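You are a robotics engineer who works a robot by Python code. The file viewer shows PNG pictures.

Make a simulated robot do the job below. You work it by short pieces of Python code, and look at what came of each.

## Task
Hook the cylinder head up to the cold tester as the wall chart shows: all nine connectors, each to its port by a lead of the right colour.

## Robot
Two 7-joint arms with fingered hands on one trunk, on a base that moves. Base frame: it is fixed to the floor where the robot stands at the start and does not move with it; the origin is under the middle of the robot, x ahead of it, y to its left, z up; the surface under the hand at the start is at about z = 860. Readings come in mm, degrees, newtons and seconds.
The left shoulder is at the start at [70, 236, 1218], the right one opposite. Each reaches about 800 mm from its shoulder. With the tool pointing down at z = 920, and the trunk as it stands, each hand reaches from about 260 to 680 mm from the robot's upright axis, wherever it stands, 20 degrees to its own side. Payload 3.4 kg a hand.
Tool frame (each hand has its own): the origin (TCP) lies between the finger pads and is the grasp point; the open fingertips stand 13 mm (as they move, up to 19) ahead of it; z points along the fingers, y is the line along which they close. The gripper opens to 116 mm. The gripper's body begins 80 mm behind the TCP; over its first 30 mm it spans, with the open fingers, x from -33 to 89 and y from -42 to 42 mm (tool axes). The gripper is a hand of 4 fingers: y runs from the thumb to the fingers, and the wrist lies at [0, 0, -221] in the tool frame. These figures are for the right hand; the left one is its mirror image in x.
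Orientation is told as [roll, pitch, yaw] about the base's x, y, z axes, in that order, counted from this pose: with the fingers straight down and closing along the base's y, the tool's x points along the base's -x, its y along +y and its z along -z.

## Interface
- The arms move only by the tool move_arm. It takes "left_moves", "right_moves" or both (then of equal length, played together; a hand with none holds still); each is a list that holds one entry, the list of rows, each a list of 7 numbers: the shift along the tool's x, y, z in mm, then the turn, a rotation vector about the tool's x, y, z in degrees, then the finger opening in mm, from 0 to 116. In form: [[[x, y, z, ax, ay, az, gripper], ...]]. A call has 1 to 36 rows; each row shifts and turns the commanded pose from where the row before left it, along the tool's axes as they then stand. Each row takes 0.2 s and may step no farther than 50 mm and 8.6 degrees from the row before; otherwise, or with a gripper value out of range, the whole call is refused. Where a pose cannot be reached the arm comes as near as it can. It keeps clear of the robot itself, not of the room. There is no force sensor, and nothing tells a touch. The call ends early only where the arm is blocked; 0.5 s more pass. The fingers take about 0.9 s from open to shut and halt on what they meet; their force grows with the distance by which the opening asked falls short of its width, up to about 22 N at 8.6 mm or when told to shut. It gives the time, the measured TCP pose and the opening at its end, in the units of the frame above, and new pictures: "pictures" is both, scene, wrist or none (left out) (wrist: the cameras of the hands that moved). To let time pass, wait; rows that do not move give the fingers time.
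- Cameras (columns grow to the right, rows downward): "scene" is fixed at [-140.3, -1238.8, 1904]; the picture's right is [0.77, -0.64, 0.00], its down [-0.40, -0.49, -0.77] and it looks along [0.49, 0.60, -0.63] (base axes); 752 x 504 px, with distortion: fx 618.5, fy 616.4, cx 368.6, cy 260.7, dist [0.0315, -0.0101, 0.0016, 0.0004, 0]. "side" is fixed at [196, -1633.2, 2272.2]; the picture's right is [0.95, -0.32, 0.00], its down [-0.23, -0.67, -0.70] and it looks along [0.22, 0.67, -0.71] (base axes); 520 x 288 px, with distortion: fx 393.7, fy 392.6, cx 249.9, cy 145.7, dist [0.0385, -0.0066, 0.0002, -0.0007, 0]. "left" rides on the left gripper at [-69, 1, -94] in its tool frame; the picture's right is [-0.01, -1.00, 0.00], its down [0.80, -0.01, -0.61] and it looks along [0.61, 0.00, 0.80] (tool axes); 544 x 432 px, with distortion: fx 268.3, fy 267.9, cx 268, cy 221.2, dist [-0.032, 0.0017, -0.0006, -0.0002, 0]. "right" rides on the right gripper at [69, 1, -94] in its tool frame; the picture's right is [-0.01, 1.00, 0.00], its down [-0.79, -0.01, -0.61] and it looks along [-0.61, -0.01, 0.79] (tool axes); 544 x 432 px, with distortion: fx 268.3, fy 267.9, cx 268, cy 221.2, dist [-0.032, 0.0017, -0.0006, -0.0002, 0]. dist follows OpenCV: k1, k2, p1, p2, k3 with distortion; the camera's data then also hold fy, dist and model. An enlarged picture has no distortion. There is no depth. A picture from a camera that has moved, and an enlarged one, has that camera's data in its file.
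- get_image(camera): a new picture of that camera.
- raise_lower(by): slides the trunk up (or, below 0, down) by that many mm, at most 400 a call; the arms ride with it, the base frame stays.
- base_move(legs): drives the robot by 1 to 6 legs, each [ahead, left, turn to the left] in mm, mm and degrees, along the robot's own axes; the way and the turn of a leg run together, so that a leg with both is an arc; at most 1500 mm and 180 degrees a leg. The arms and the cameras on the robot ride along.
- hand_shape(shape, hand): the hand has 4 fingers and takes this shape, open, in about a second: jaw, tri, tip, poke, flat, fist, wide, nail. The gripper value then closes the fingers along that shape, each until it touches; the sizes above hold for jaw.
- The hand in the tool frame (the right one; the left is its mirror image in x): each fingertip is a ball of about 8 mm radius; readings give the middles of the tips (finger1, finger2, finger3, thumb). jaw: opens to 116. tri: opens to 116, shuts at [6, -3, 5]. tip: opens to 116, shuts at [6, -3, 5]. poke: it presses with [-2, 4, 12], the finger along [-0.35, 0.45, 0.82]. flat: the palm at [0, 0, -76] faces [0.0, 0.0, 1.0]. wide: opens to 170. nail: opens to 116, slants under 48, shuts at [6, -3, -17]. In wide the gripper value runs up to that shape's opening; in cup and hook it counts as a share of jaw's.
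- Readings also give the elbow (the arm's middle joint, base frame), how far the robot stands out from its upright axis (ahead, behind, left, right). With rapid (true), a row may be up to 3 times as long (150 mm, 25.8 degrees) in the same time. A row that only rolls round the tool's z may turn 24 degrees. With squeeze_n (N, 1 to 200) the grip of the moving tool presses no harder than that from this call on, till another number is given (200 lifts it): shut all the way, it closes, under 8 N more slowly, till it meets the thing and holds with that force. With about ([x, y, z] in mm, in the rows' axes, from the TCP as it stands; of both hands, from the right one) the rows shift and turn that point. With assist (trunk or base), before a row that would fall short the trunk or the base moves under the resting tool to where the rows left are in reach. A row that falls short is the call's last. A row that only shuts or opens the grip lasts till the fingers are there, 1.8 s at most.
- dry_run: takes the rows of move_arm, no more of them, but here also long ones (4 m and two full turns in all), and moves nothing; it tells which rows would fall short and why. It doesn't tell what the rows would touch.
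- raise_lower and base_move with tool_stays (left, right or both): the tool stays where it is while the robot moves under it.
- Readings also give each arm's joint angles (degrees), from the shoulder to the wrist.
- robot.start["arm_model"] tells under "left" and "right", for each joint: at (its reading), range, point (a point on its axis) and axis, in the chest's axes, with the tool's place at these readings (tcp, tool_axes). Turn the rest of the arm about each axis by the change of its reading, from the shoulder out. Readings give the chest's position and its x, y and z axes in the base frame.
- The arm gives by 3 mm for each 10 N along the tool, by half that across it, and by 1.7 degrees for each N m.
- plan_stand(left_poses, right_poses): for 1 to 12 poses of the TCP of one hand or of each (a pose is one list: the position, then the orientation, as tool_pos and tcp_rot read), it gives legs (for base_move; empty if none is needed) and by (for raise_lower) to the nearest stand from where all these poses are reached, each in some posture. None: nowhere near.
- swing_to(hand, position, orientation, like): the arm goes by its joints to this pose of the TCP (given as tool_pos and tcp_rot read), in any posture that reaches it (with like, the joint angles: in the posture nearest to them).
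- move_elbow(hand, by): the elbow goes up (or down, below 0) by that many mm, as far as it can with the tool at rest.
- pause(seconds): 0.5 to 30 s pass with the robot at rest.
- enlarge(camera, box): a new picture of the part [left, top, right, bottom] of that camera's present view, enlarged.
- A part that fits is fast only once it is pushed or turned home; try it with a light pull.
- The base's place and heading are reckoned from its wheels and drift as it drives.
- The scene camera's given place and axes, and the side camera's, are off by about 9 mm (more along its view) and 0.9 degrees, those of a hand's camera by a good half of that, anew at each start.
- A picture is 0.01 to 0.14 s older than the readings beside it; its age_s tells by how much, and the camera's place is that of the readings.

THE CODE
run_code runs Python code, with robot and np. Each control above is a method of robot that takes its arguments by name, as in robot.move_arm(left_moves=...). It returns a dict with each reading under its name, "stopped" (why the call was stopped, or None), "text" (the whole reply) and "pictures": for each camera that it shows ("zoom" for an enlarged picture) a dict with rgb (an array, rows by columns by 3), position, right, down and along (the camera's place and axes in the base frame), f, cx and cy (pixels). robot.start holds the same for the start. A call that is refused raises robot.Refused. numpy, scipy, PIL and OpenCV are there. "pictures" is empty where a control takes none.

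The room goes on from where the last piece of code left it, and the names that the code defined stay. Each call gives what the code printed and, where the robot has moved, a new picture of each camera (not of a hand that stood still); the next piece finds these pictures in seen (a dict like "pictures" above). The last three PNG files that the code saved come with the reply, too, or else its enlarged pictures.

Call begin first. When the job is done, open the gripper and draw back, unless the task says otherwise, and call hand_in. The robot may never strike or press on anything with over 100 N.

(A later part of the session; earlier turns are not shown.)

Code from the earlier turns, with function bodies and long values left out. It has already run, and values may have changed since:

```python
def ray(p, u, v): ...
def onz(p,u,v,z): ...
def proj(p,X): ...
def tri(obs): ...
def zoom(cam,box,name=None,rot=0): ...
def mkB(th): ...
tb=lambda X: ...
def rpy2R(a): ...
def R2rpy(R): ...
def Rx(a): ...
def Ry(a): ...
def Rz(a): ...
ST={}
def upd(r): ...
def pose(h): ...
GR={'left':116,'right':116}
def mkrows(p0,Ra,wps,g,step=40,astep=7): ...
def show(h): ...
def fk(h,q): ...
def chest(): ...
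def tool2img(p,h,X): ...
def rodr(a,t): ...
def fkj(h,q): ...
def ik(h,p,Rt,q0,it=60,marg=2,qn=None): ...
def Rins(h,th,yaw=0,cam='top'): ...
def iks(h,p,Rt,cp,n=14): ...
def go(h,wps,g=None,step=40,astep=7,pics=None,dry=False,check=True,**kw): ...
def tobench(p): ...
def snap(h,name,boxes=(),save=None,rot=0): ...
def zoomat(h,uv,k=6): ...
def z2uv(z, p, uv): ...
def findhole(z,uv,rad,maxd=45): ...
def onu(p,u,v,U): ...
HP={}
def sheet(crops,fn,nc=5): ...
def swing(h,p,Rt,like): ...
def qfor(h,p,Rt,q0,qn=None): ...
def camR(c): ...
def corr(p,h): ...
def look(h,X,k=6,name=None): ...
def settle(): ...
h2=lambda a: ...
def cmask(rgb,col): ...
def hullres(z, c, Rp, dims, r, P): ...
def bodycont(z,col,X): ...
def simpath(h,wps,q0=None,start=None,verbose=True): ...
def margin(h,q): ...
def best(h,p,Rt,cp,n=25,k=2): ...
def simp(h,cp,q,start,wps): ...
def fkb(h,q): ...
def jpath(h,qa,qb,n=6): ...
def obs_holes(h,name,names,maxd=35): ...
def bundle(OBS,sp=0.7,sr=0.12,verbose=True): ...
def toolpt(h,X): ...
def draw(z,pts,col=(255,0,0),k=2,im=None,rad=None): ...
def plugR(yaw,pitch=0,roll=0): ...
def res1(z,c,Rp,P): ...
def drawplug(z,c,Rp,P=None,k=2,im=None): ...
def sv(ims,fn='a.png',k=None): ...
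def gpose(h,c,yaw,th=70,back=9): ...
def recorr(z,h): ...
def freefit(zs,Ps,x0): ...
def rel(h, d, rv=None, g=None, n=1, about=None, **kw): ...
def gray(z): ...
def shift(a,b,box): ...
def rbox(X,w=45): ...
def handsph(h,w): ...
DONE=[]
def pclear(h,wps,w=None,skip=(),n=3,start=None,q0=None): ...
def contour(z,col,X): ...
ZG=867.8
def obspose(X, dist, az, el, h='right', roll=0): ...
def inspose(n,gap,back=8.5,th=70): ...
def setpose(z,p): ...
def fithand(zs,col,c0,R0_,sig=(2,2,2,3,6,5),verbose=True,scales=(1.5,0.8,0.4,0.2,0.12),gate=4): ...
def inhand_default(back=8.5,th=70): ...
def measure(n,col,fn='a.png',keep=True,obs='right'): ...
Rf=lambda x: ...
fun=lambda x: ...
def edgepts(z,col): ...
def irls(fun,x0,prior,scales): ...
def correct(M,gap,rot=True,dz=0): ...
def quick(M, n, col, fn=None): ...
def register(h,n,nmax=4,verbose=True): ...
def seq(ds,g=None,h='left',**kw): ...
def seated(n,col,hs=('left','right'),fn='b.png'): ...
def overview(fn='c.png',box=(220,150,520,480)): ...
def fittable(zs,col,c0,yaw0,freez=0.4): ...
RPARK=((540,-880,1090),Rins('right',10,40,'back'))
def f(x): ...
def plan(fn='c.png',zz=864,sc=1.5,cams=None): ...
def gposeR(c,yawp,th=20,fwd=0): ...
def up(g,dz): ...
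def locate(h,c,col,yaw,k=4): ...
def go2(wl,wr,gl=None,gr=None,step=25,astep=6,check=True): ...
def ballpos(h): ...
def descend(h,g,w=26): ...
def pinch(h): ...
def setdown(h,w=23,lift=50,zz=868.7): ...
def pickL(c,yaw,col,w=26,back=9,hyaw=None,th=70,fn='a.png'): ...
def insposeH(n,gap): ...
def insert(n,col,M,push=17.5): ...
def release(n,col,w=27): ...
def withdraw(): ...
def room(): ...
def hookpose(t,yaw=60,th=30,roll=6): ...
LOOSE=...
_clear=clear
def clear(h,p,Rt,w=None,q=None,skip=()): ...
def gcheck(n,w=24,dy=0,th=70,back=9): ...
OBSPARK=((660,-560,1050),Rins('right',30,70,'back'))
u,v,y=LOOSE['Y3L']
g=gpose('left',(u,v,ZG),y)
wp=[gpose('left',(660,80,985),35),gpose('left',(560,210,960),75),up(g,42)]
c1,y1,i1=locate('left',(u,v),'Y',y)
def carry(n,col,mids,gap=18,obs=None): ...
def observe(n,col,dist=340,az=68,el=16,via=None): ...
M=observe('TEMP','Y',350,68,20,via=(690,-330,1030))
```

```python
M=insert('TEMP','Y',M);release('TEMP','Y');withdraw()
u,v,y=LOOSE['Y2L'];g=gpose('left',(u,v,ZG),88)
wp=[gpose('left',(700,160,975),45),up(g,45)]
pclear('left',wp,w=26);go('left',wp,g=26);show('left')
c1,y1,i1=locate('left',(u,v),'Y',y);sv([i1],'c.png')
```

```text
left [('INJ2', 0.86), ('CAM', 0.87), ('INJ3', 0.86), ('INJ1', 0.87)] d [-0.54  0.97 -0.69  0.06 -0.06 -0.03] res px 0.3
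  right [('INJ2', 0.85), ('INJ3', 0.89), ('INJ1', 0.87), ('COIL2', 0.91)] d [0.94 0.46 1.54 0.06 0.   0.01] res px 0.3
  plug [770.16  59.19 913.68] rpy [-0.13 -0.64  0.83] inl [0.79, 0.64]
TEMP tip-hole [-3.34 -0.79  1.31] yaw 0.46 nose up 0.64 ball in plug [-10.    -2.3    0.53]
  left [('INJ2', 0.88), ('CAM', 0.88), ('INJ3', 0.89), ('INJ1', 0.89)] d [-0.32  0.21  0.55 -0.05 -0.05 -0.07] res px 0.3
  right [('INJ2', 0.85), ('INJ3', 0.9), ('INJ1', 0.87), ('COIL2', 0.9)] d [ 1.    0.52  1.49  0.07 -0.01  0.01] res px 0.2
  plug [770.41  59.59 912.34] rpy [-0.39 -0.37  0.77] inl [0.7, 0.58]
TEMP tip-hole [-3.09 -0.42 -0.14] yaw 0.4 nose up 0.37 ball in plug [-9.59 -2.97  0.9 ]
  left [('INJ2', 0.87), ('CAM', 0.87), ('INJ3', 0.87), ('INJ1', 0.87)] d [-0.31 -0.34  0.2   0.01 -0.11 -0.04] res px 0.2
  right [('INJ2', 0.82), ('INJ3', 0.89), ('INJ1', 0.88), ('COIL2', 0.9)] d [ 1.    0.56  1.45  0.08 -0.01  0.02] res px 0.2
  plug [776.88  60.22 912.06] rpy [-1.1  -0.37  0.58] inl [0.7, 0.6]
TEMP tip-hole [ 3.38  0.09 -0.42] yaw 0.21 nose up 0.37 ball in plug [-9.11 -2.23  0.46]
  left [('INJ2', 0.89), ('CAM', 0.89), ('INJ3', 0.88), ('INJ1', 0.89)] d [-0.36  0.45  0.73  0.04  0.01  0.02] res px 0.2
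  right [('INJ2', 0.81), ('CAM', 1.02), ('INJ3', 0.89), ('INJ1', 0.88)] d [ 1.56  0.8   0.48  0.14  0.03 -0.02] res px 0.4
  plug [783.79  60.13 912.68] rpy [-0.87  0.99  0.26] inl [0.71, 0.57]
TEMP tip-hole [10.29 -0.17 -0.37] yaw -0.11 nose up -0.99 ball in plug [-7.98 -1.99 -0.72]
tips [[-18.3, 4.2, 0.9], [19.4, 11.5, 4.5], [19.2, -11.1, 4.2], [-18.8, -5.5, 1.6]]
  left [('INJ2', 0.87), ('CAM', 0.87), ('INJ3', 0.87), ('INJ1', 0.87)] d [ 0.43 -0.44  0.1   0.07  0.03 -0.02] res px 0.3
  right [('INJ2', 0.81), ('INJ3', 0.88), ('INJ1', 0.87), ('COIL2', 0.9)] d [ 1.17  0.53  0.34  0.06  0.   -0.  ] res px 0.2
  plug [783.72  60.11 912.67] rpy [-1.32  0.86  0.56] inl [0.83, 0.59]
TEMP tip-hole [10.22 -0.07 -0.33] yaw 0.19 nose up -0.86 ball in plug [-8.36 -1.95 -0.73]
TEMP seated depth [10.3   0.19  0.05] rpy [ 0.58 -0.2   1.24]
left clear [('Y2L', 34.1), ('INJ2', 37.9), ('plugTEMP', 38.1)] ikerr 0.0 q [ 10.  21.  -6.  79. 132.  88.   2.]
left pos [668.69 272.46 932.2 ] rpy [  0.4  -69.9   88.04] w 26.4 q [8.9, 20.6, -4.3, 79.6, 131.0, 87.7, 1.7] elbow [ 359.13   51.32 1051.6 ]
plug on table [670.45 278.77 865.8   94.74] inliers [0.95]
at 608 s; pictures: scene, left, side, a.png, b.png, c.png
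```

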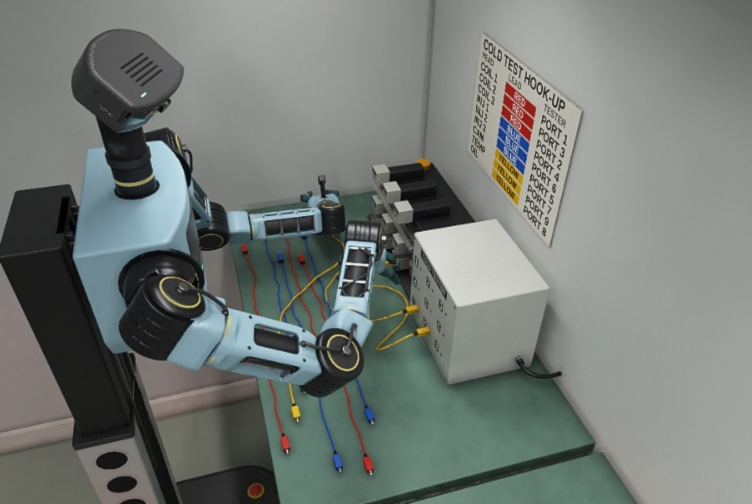

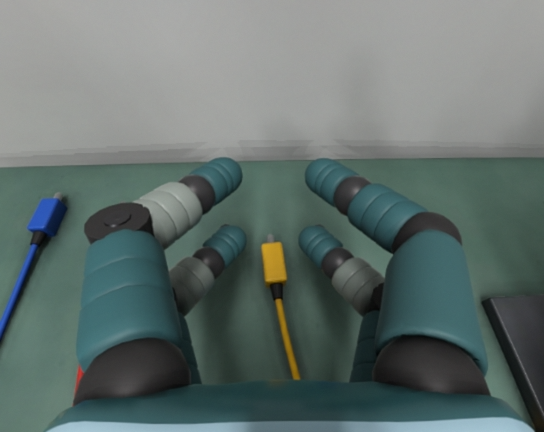

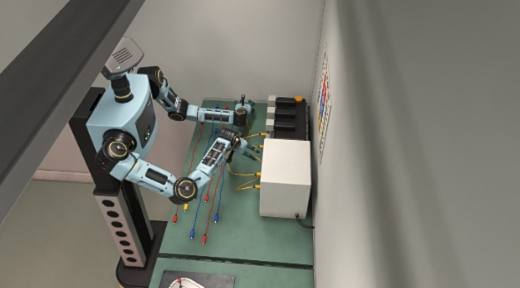

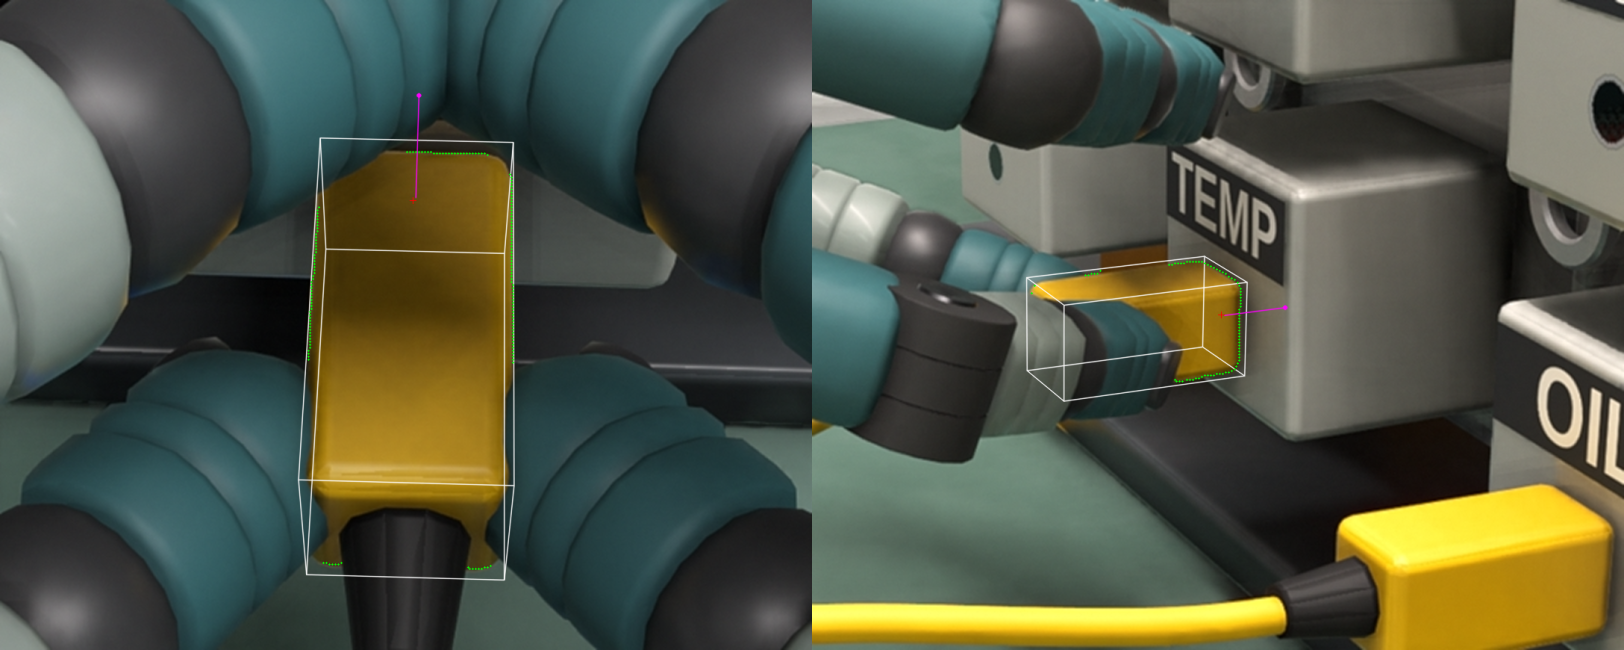

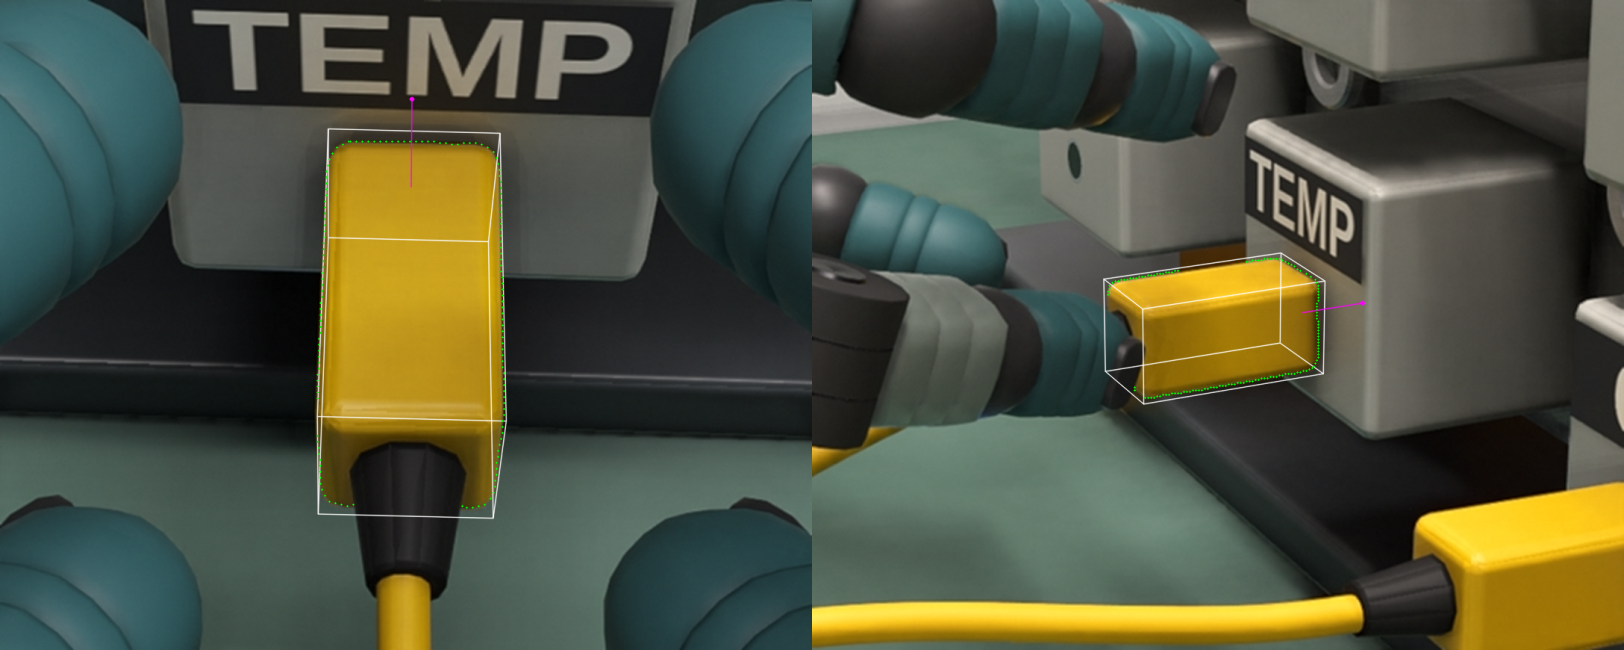

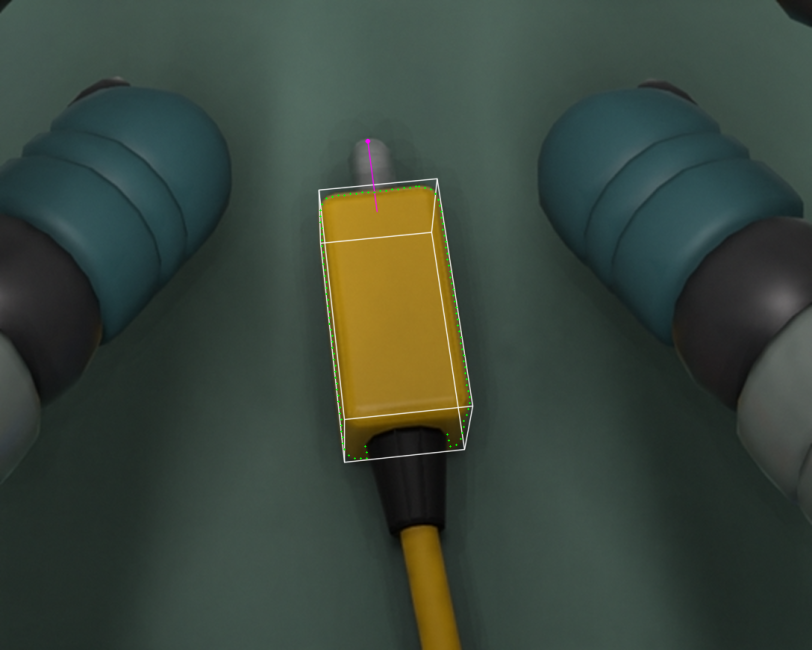

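```python
del LOOSE['Y2L']
pickL(c1,y1,'Y',hyaw=93)
carry('CAM','Y',[gpose('left',(675,240,925),70),gpose('left',(700,165,925),20)])
M=observe('CAM','Y',390,70,20)
```

```text
plug on table [670.09 278.15 865.8   94.43] inliers [0.94]
ball [670.82 269.63 867.86]
tips [[-18.1, 2.6, 1.0], [18.7, 12.3, 4.6], [19.4, -10.5, 4.1], [-17.7, -6.7, 0.6]]
  plug [669.59 274.58 889.84] rpy [-0.59 -0.46 93.6 ] inl [0.72]
ball in plug [-6.88 -1.71  0.96]
left clear [('INJ1', 27.8), ('CAM', 29.2), ('B1L', 30.7)] ikerr 0.0 q [-19.  54.  -8.  97. 139.   9.   4.]
left pos [751.82 149.53 935.4 ] rpy [ -0.5  -70.1    0.04] w 10.6 q [-19.3, 54.0, -6.9, 97.1, 137.8, 9.1, 5.6] elbow [ 264.13  179.64 1133.8 ]
right clear [('tester', 34.8), ('rail', 39.6), ('INJ3', 48.7)] ikerr 0.3 q [ 57.  -2. -70.  76.  53. -67. -91.]
  left [('INJ1', 0.88), ('INJ2', 0.88)] d [-0.75  0.28  0.44 -0.02 -0.04 -0.03] res px 0.0
  right [('INJ1', 0.87), ('INJ2', 0.91), ('COIL1', 0.89), ('COIL2', 0.91)] d [ 0.47 -0.32  1.51  0.13  0.   -0.05] res px 0.4
  plug [754.61 151.17 915.69] rpy [-1.31  1.73  0.34] inl [0.73, 0.82]
CAM tip-hole [-18.39   0.11   2.38] yaw -0.03 nose up -1.73 ball in plug [-6.28 -2.62 -0.06]
at 633 s; pictures: scene, right, left, side, a.png, b.png
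```

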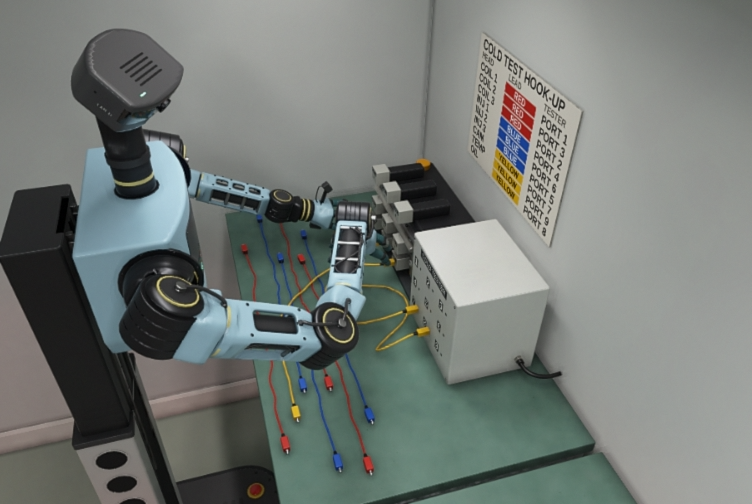

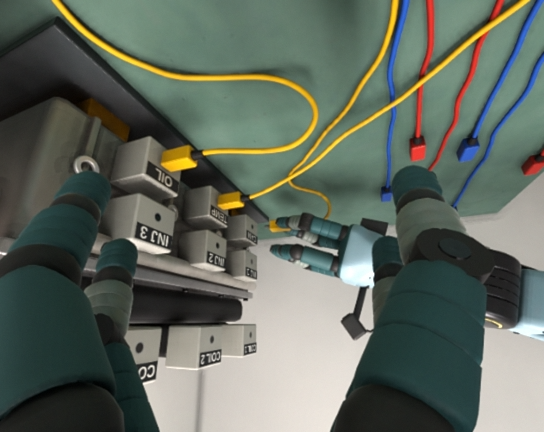

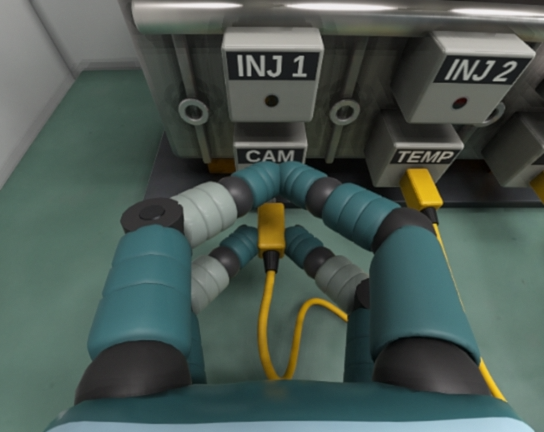

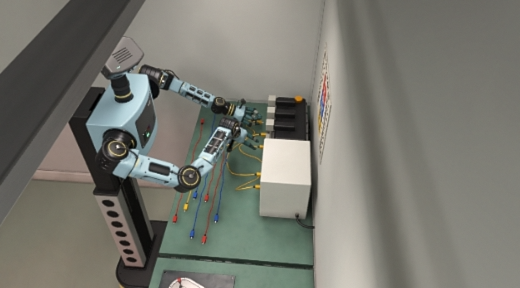

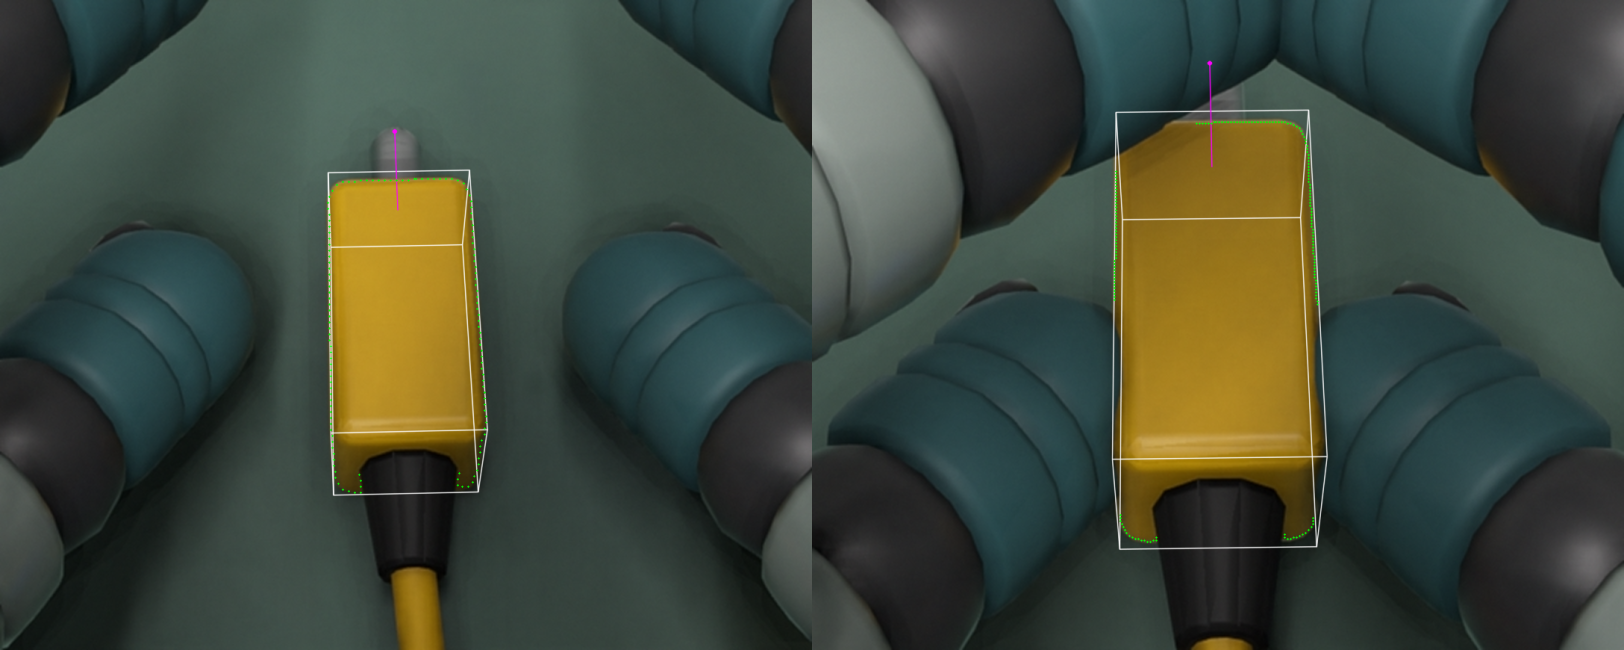

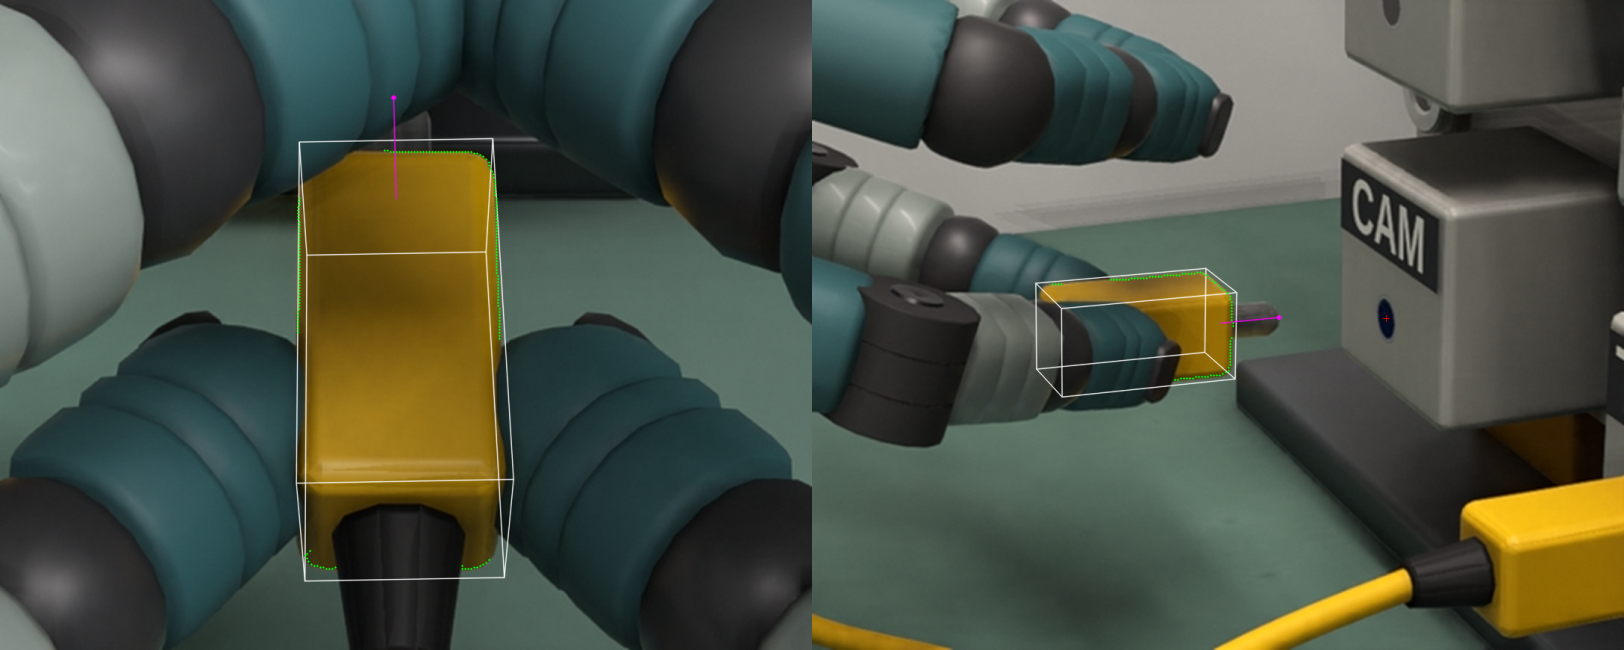

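```python
M=insert('CAM','Y',M);release('CAM','Y');withdraw()
go('right',[((680,-330,1040),pose('right')[1]),((640,-640,1060),Rins('right',25,65,'back'))])
LHIGH=((760,-110,1190),Rins('left',88,-25))
wp=[gpose('left',(690,100,1030),0,75),((700,-60,1120),Rins('left',84,-15)),LHIGH];pclear('left',wp);go('left',wp)
go('right',[RPARK])
plan()
```

```text
left [('INJ1', 0.89), ('INJ2', 0.89)] d [-0.68  2.17  0.16 -0.06 -0.01 -0.01] res px 0.0
  right [('INJ1', 0.85), ('INJ2', 0.89), ('COIL1', 0.9), ('COIL2', 0.91)] d [ 0.44 -0.42  1.47  0.11  0.01 -0.06] res px 0.4
  plug [769.65 151.   911.41] rpy [-1.68  0.34 -0.61] inl [0.68, 0.74]
CAM tip-hole [-3.34 -0.55 -1.31] yaw -0.98 nose up -0.34 ball in plug [-6.19 -1.38  0.21]
  left [('INJ1', 0.87), ('INJ2', 0.86)] d [-0.12  0.92 -0.7  -0.02 -0.    0.07] res px 0.0
  right [('INJ1', 0.86), ('INJ2', 0.9), ('COIL1', 0.89), ('COIL2', 0.91)] d [ 0.42 -0.38  1.51  0.12  0.01 -0.05] res px 0.3
  plug [769.47 151.3  912.3 ] rpy [-1.87  0.38 -0.4 ] inl [0.62, 0.83]
CAM tip-hole [-3.52 -0.16 -0.45] yaw -0.77 nose up -0.38 ball in plug [-5.21 -1.71 -0.08]
  left [('INJ1', 0.86), ('INJ2', 0.86)] d [-0.6  -0.41 -0.56  0.02 -0.01 -0.02] res px 0.0
  right [('INJ2', 0.89), ('COIL1', 0.92), ('COIL2', 0.91), ('INJ3', 0.9)] d [ 0.35 -0.4   1.73  0.11  0.04 -0.02] res px 0.3
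  plug [775.69 151.74 913.12] rpy [-0.77  1.55 -1.29] inl [0.78, 0.69]
CAM tip-hole [ 2.69 -0.14 -0.11] yaw -1.66 nose up -1.55 ball in plug [-5.47 -2.79  1.4 ]
  left [('INJ1', 0.86), ('INJ2', 0.86)] d [ 0.08 -0.11 -0.59  0.01  0.01  0.05] res px 0.0
  right [('INJ2', 0.89), ('COIL1', 0.9), ('COIL2', 0.9), ('INJ3', 0.9)] d [ 0.34 -0.3   1.59  0.12  0.03 -0.03] res px 0.3
  plug [783.16 151.59 912.82] rpy [-1.63  0.43 -1.63] inl [0.82, 0.8]
CAM tip-hole [10.16 -0.47  0.06] yaw -2.0 nose up -0.43 ball in plug [-5.77 -2.12 -0.7 ]
tips [[-18.1, 2.6, 1.0], [18.5, 11.8, 4.1], [19.4, -10.5, 4.1], [-17.7, -6.7, 0.6]]
  left [('INJ1', 0.89), ('INJ2', 0.88)] d [-0.26  0.2   0.41 -0.01 -0.05  0.08] res px 0.1
  right [('INJ2', 0.9), ('COIL1', 0.9), ('COIL2', 0.9), ('INJ3', 0.9)] d [ 0.35 -0.38  1.67  0.11  0.04 -0.02] res px 0.3
  plug [782.91 151.42 913.31] rpy [-1.9   1.93 -0.79] inl [0.79, 0.76]
CAM tip-hole [ 9.9  -0.29 -0.07] yaw -1.16 nose up -1.93 ball in plug [-5.77 -1.8  -0.26]
CAM seated depth [10.03 -0.08 -0.06] rpy [-0.35  1.84 -0.49]
left clear [('INJ1', 47.2), ('plugCAM', 49.1), ('COIL1', 54.2)] ikerr 0.3 q [ 23.  69. -41. 132. 163.  28.  -7.]
at 695 s; pictures: scene, right, left, side, a.png, b.png, c.png
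```

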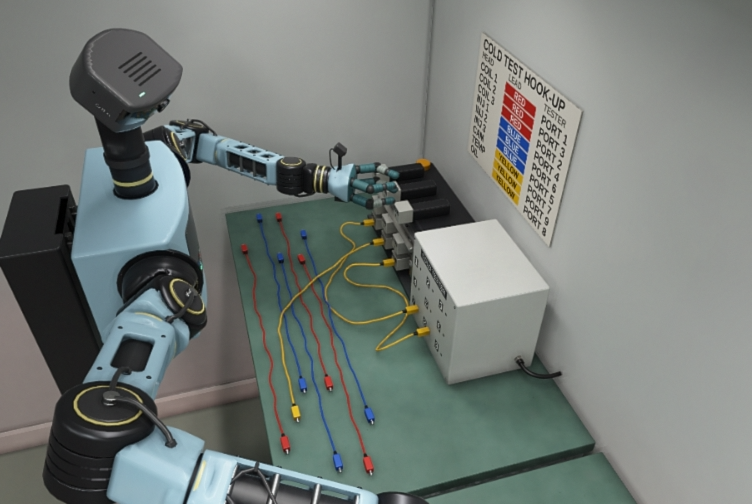

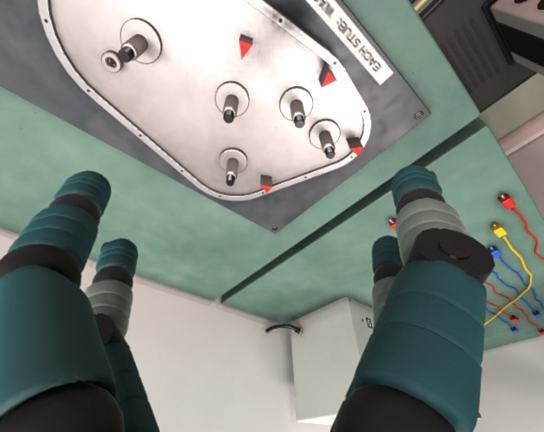

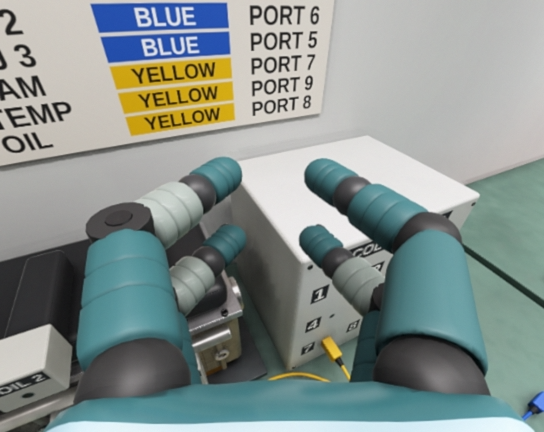

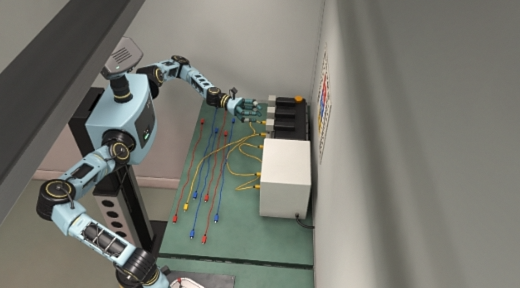

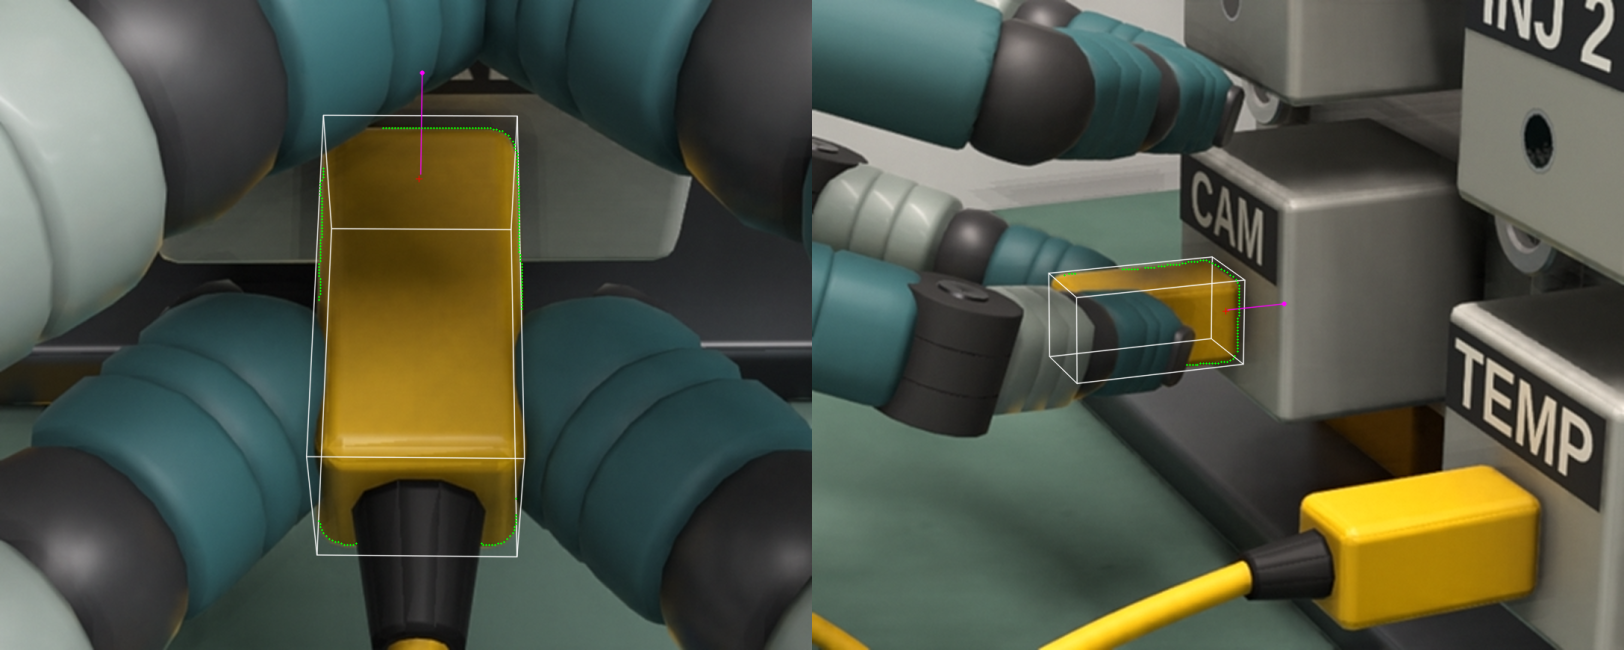

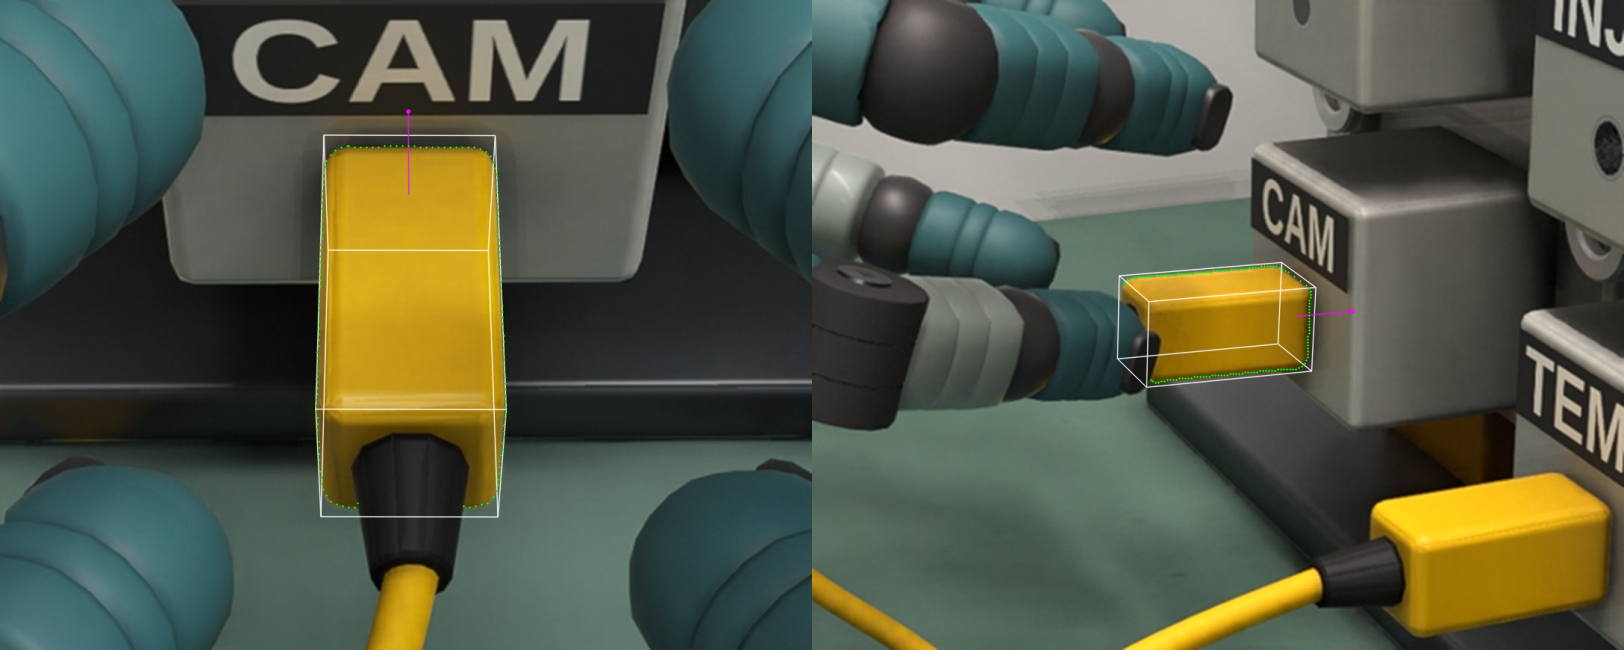

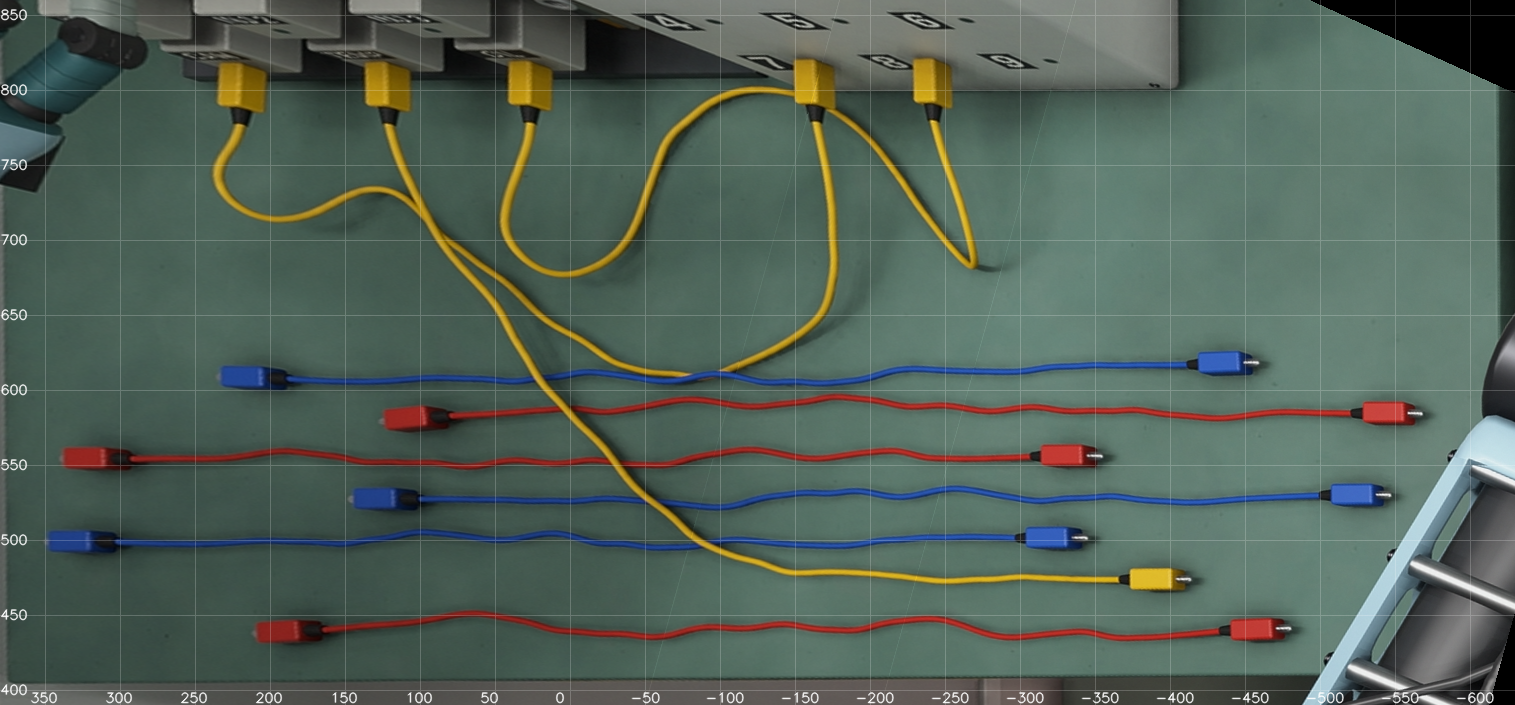

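```python
print(DONE); print(LOOSE)
plan()
```

```text
['P7', 'P8', 'OIL', 'TEMP', 'CAM']
{'B1L': (610, 207, 90), 'B1R': (617, -439, -90), 'R2L': (581, 104, 90), 'R2R': (584, -543, -90), 'R3L': (554, 312, 90), 'R3R': (556, -333, -90), 'B2L': (527, 119, 90), 'B2R': (530, -526, -90), 'B3L': (498, 321, 90), 'B3R': (501, -323, -90), 'Y3R': (474, -392, -90), 'R1L': (439, 183, 90), 'R1R': (441, -459, -90)}
at 695 s; pictures: c.png
```

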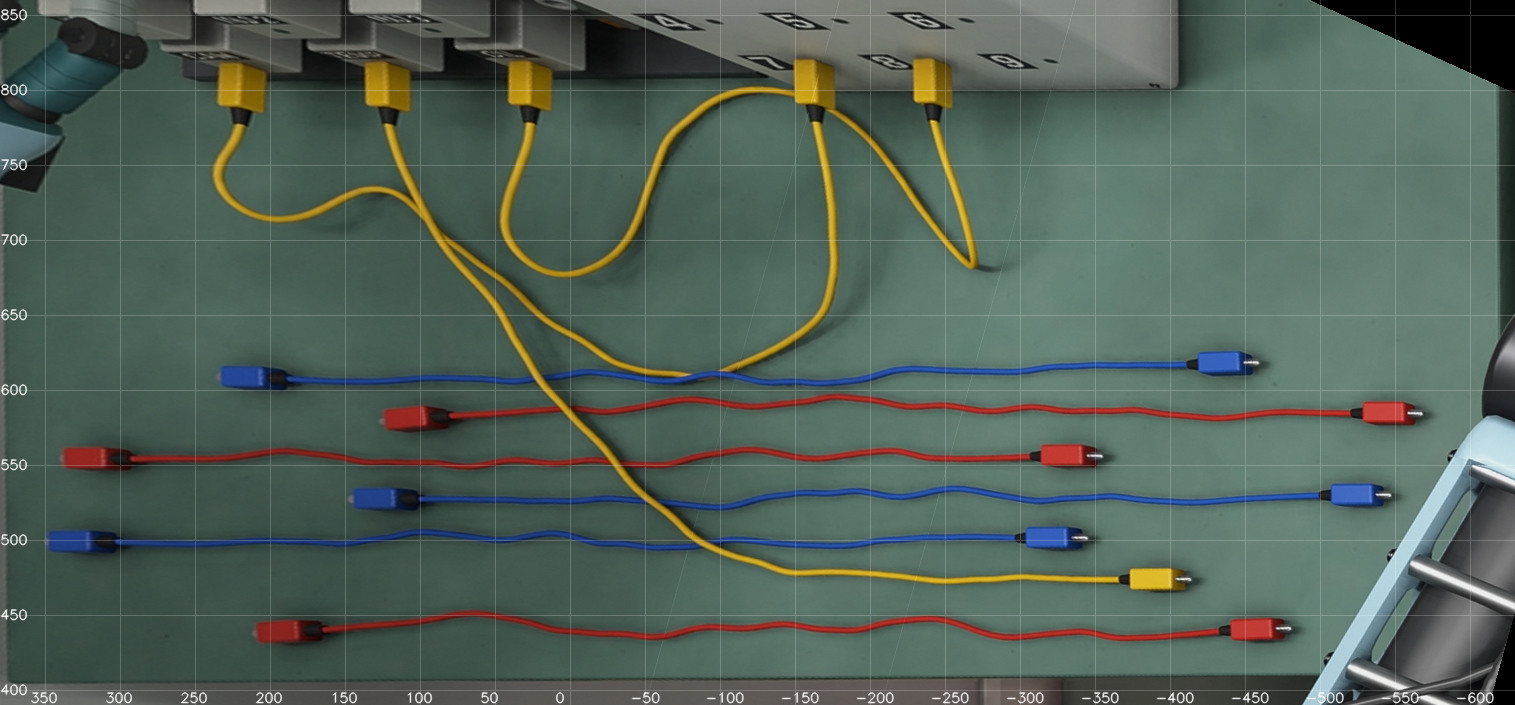

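```python
gcheck('Y3R',26)
u,v,yw=LOOSE['Y3R']
g=up(gpose('left',(u,v,ZG),yw),42)
wp=[((710,-100,1120),Rins('left',85,-20)),((640,-200,1040),Rins('left',75,-45)),((540,-330,980),Rins('left',70,-75)),g]
pclear('left',wp,w=26)
go('left',wp,g=26,dry=True)
print(pose('right')[0], ST['right_elbow'] if 'right_elbow' in ST else '')
```

```text
Y3R [('B3R', 3.0), ('R3R', 22.1), ('R1R', 45.4)]
left clear [('Y3R', 31.6), ('B3R', 41.1), ('table', 43.0)] ikerr 0.3 q [  46.   36. -106.  111.  161.    0.  -32.]
every row is in reach
[ 540.88 -880.34 1089.9 ] [-84.2, -805.1, 1388.6]
at 695 s; pictures: scene, side
```

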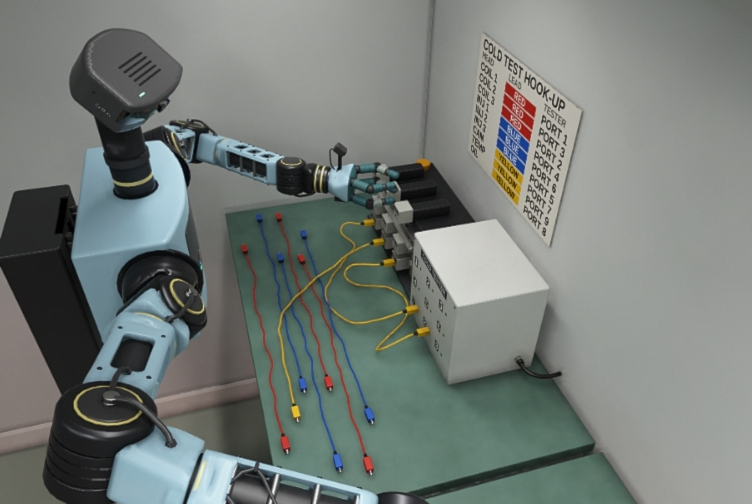

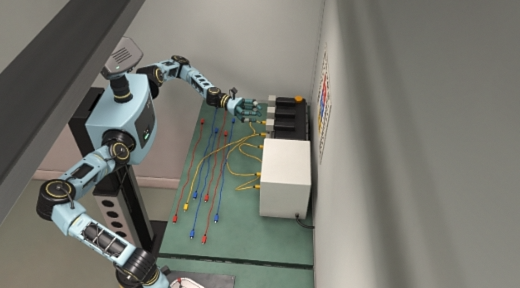

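```python
go('left',wp,g=24)
c1,y1,i1=locate('left',(u,v),'Y',yw)
sv([i1],'a.png'); show('left'); gcheck('Y3R',23)
```

```text
plug on table [ 475.5  -393.28  865.8   -89.9 ] inliers [0.97]
left pos [ 476.45 -388.57  928.9 ] rpy [  0.4  -70.2  -90.26] w 22.3 q [45.6, 36.6, -104.8, 111.5, 136.0, -0.4, -8.0] elbow [ 453.66   99.67 1128.9 ]
Y3R [('B3R', 2.6), ('R3R', 22.8), ('R1R', 45.7)]
at 698 s; pictures: scene, left, side, a.png
```

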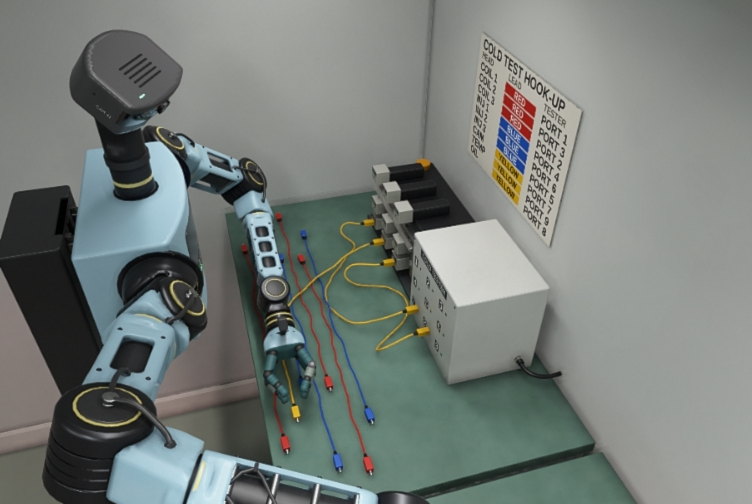

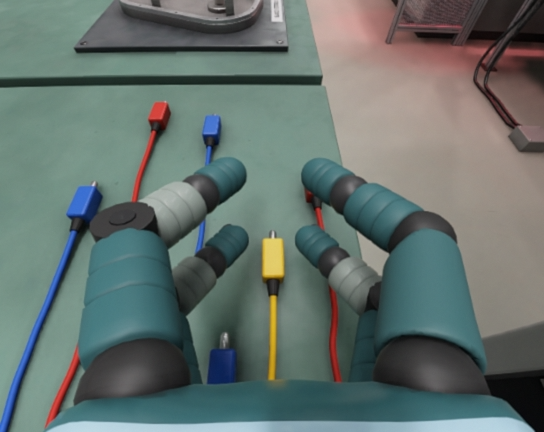

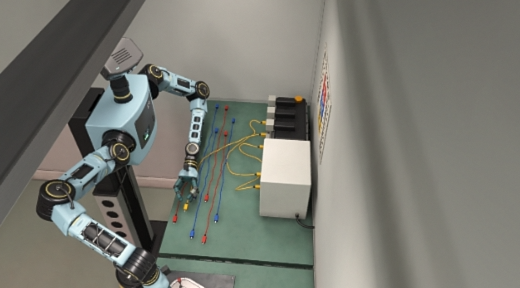

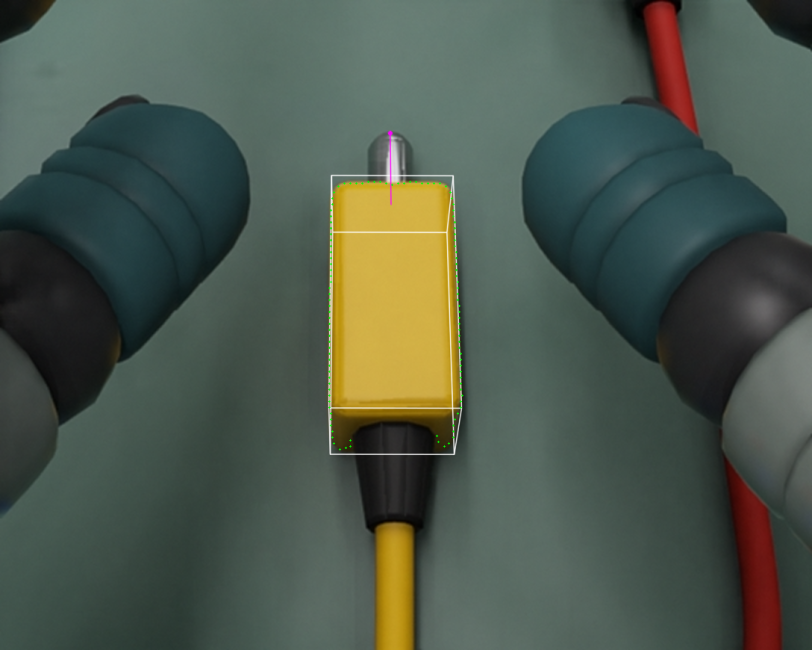

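```python
del LOOSE['Y3R']
pickL(c1,y1,'Y',w=24,back=9.5)
```

```text
plug on table [ 475.16 -395.04  865.8   -89.9 ] inliers [0.94]
ball [ 475.8  -385.21  866.49]
tips [[-18.6, 3.4, 1.3], [18.7, 11.9, 4.5], [18.6, -12.9, 3.8], [-17.9, -6.3, 2.0]]
  plug [ 476.58 -392.99  890.77] rpy [ -0.41  -0.   -90.72] inl [0.73]
ball in plug [-7.97 -0.85  0.91]
at 711 s; pictures: scene, left, side, a.png
```

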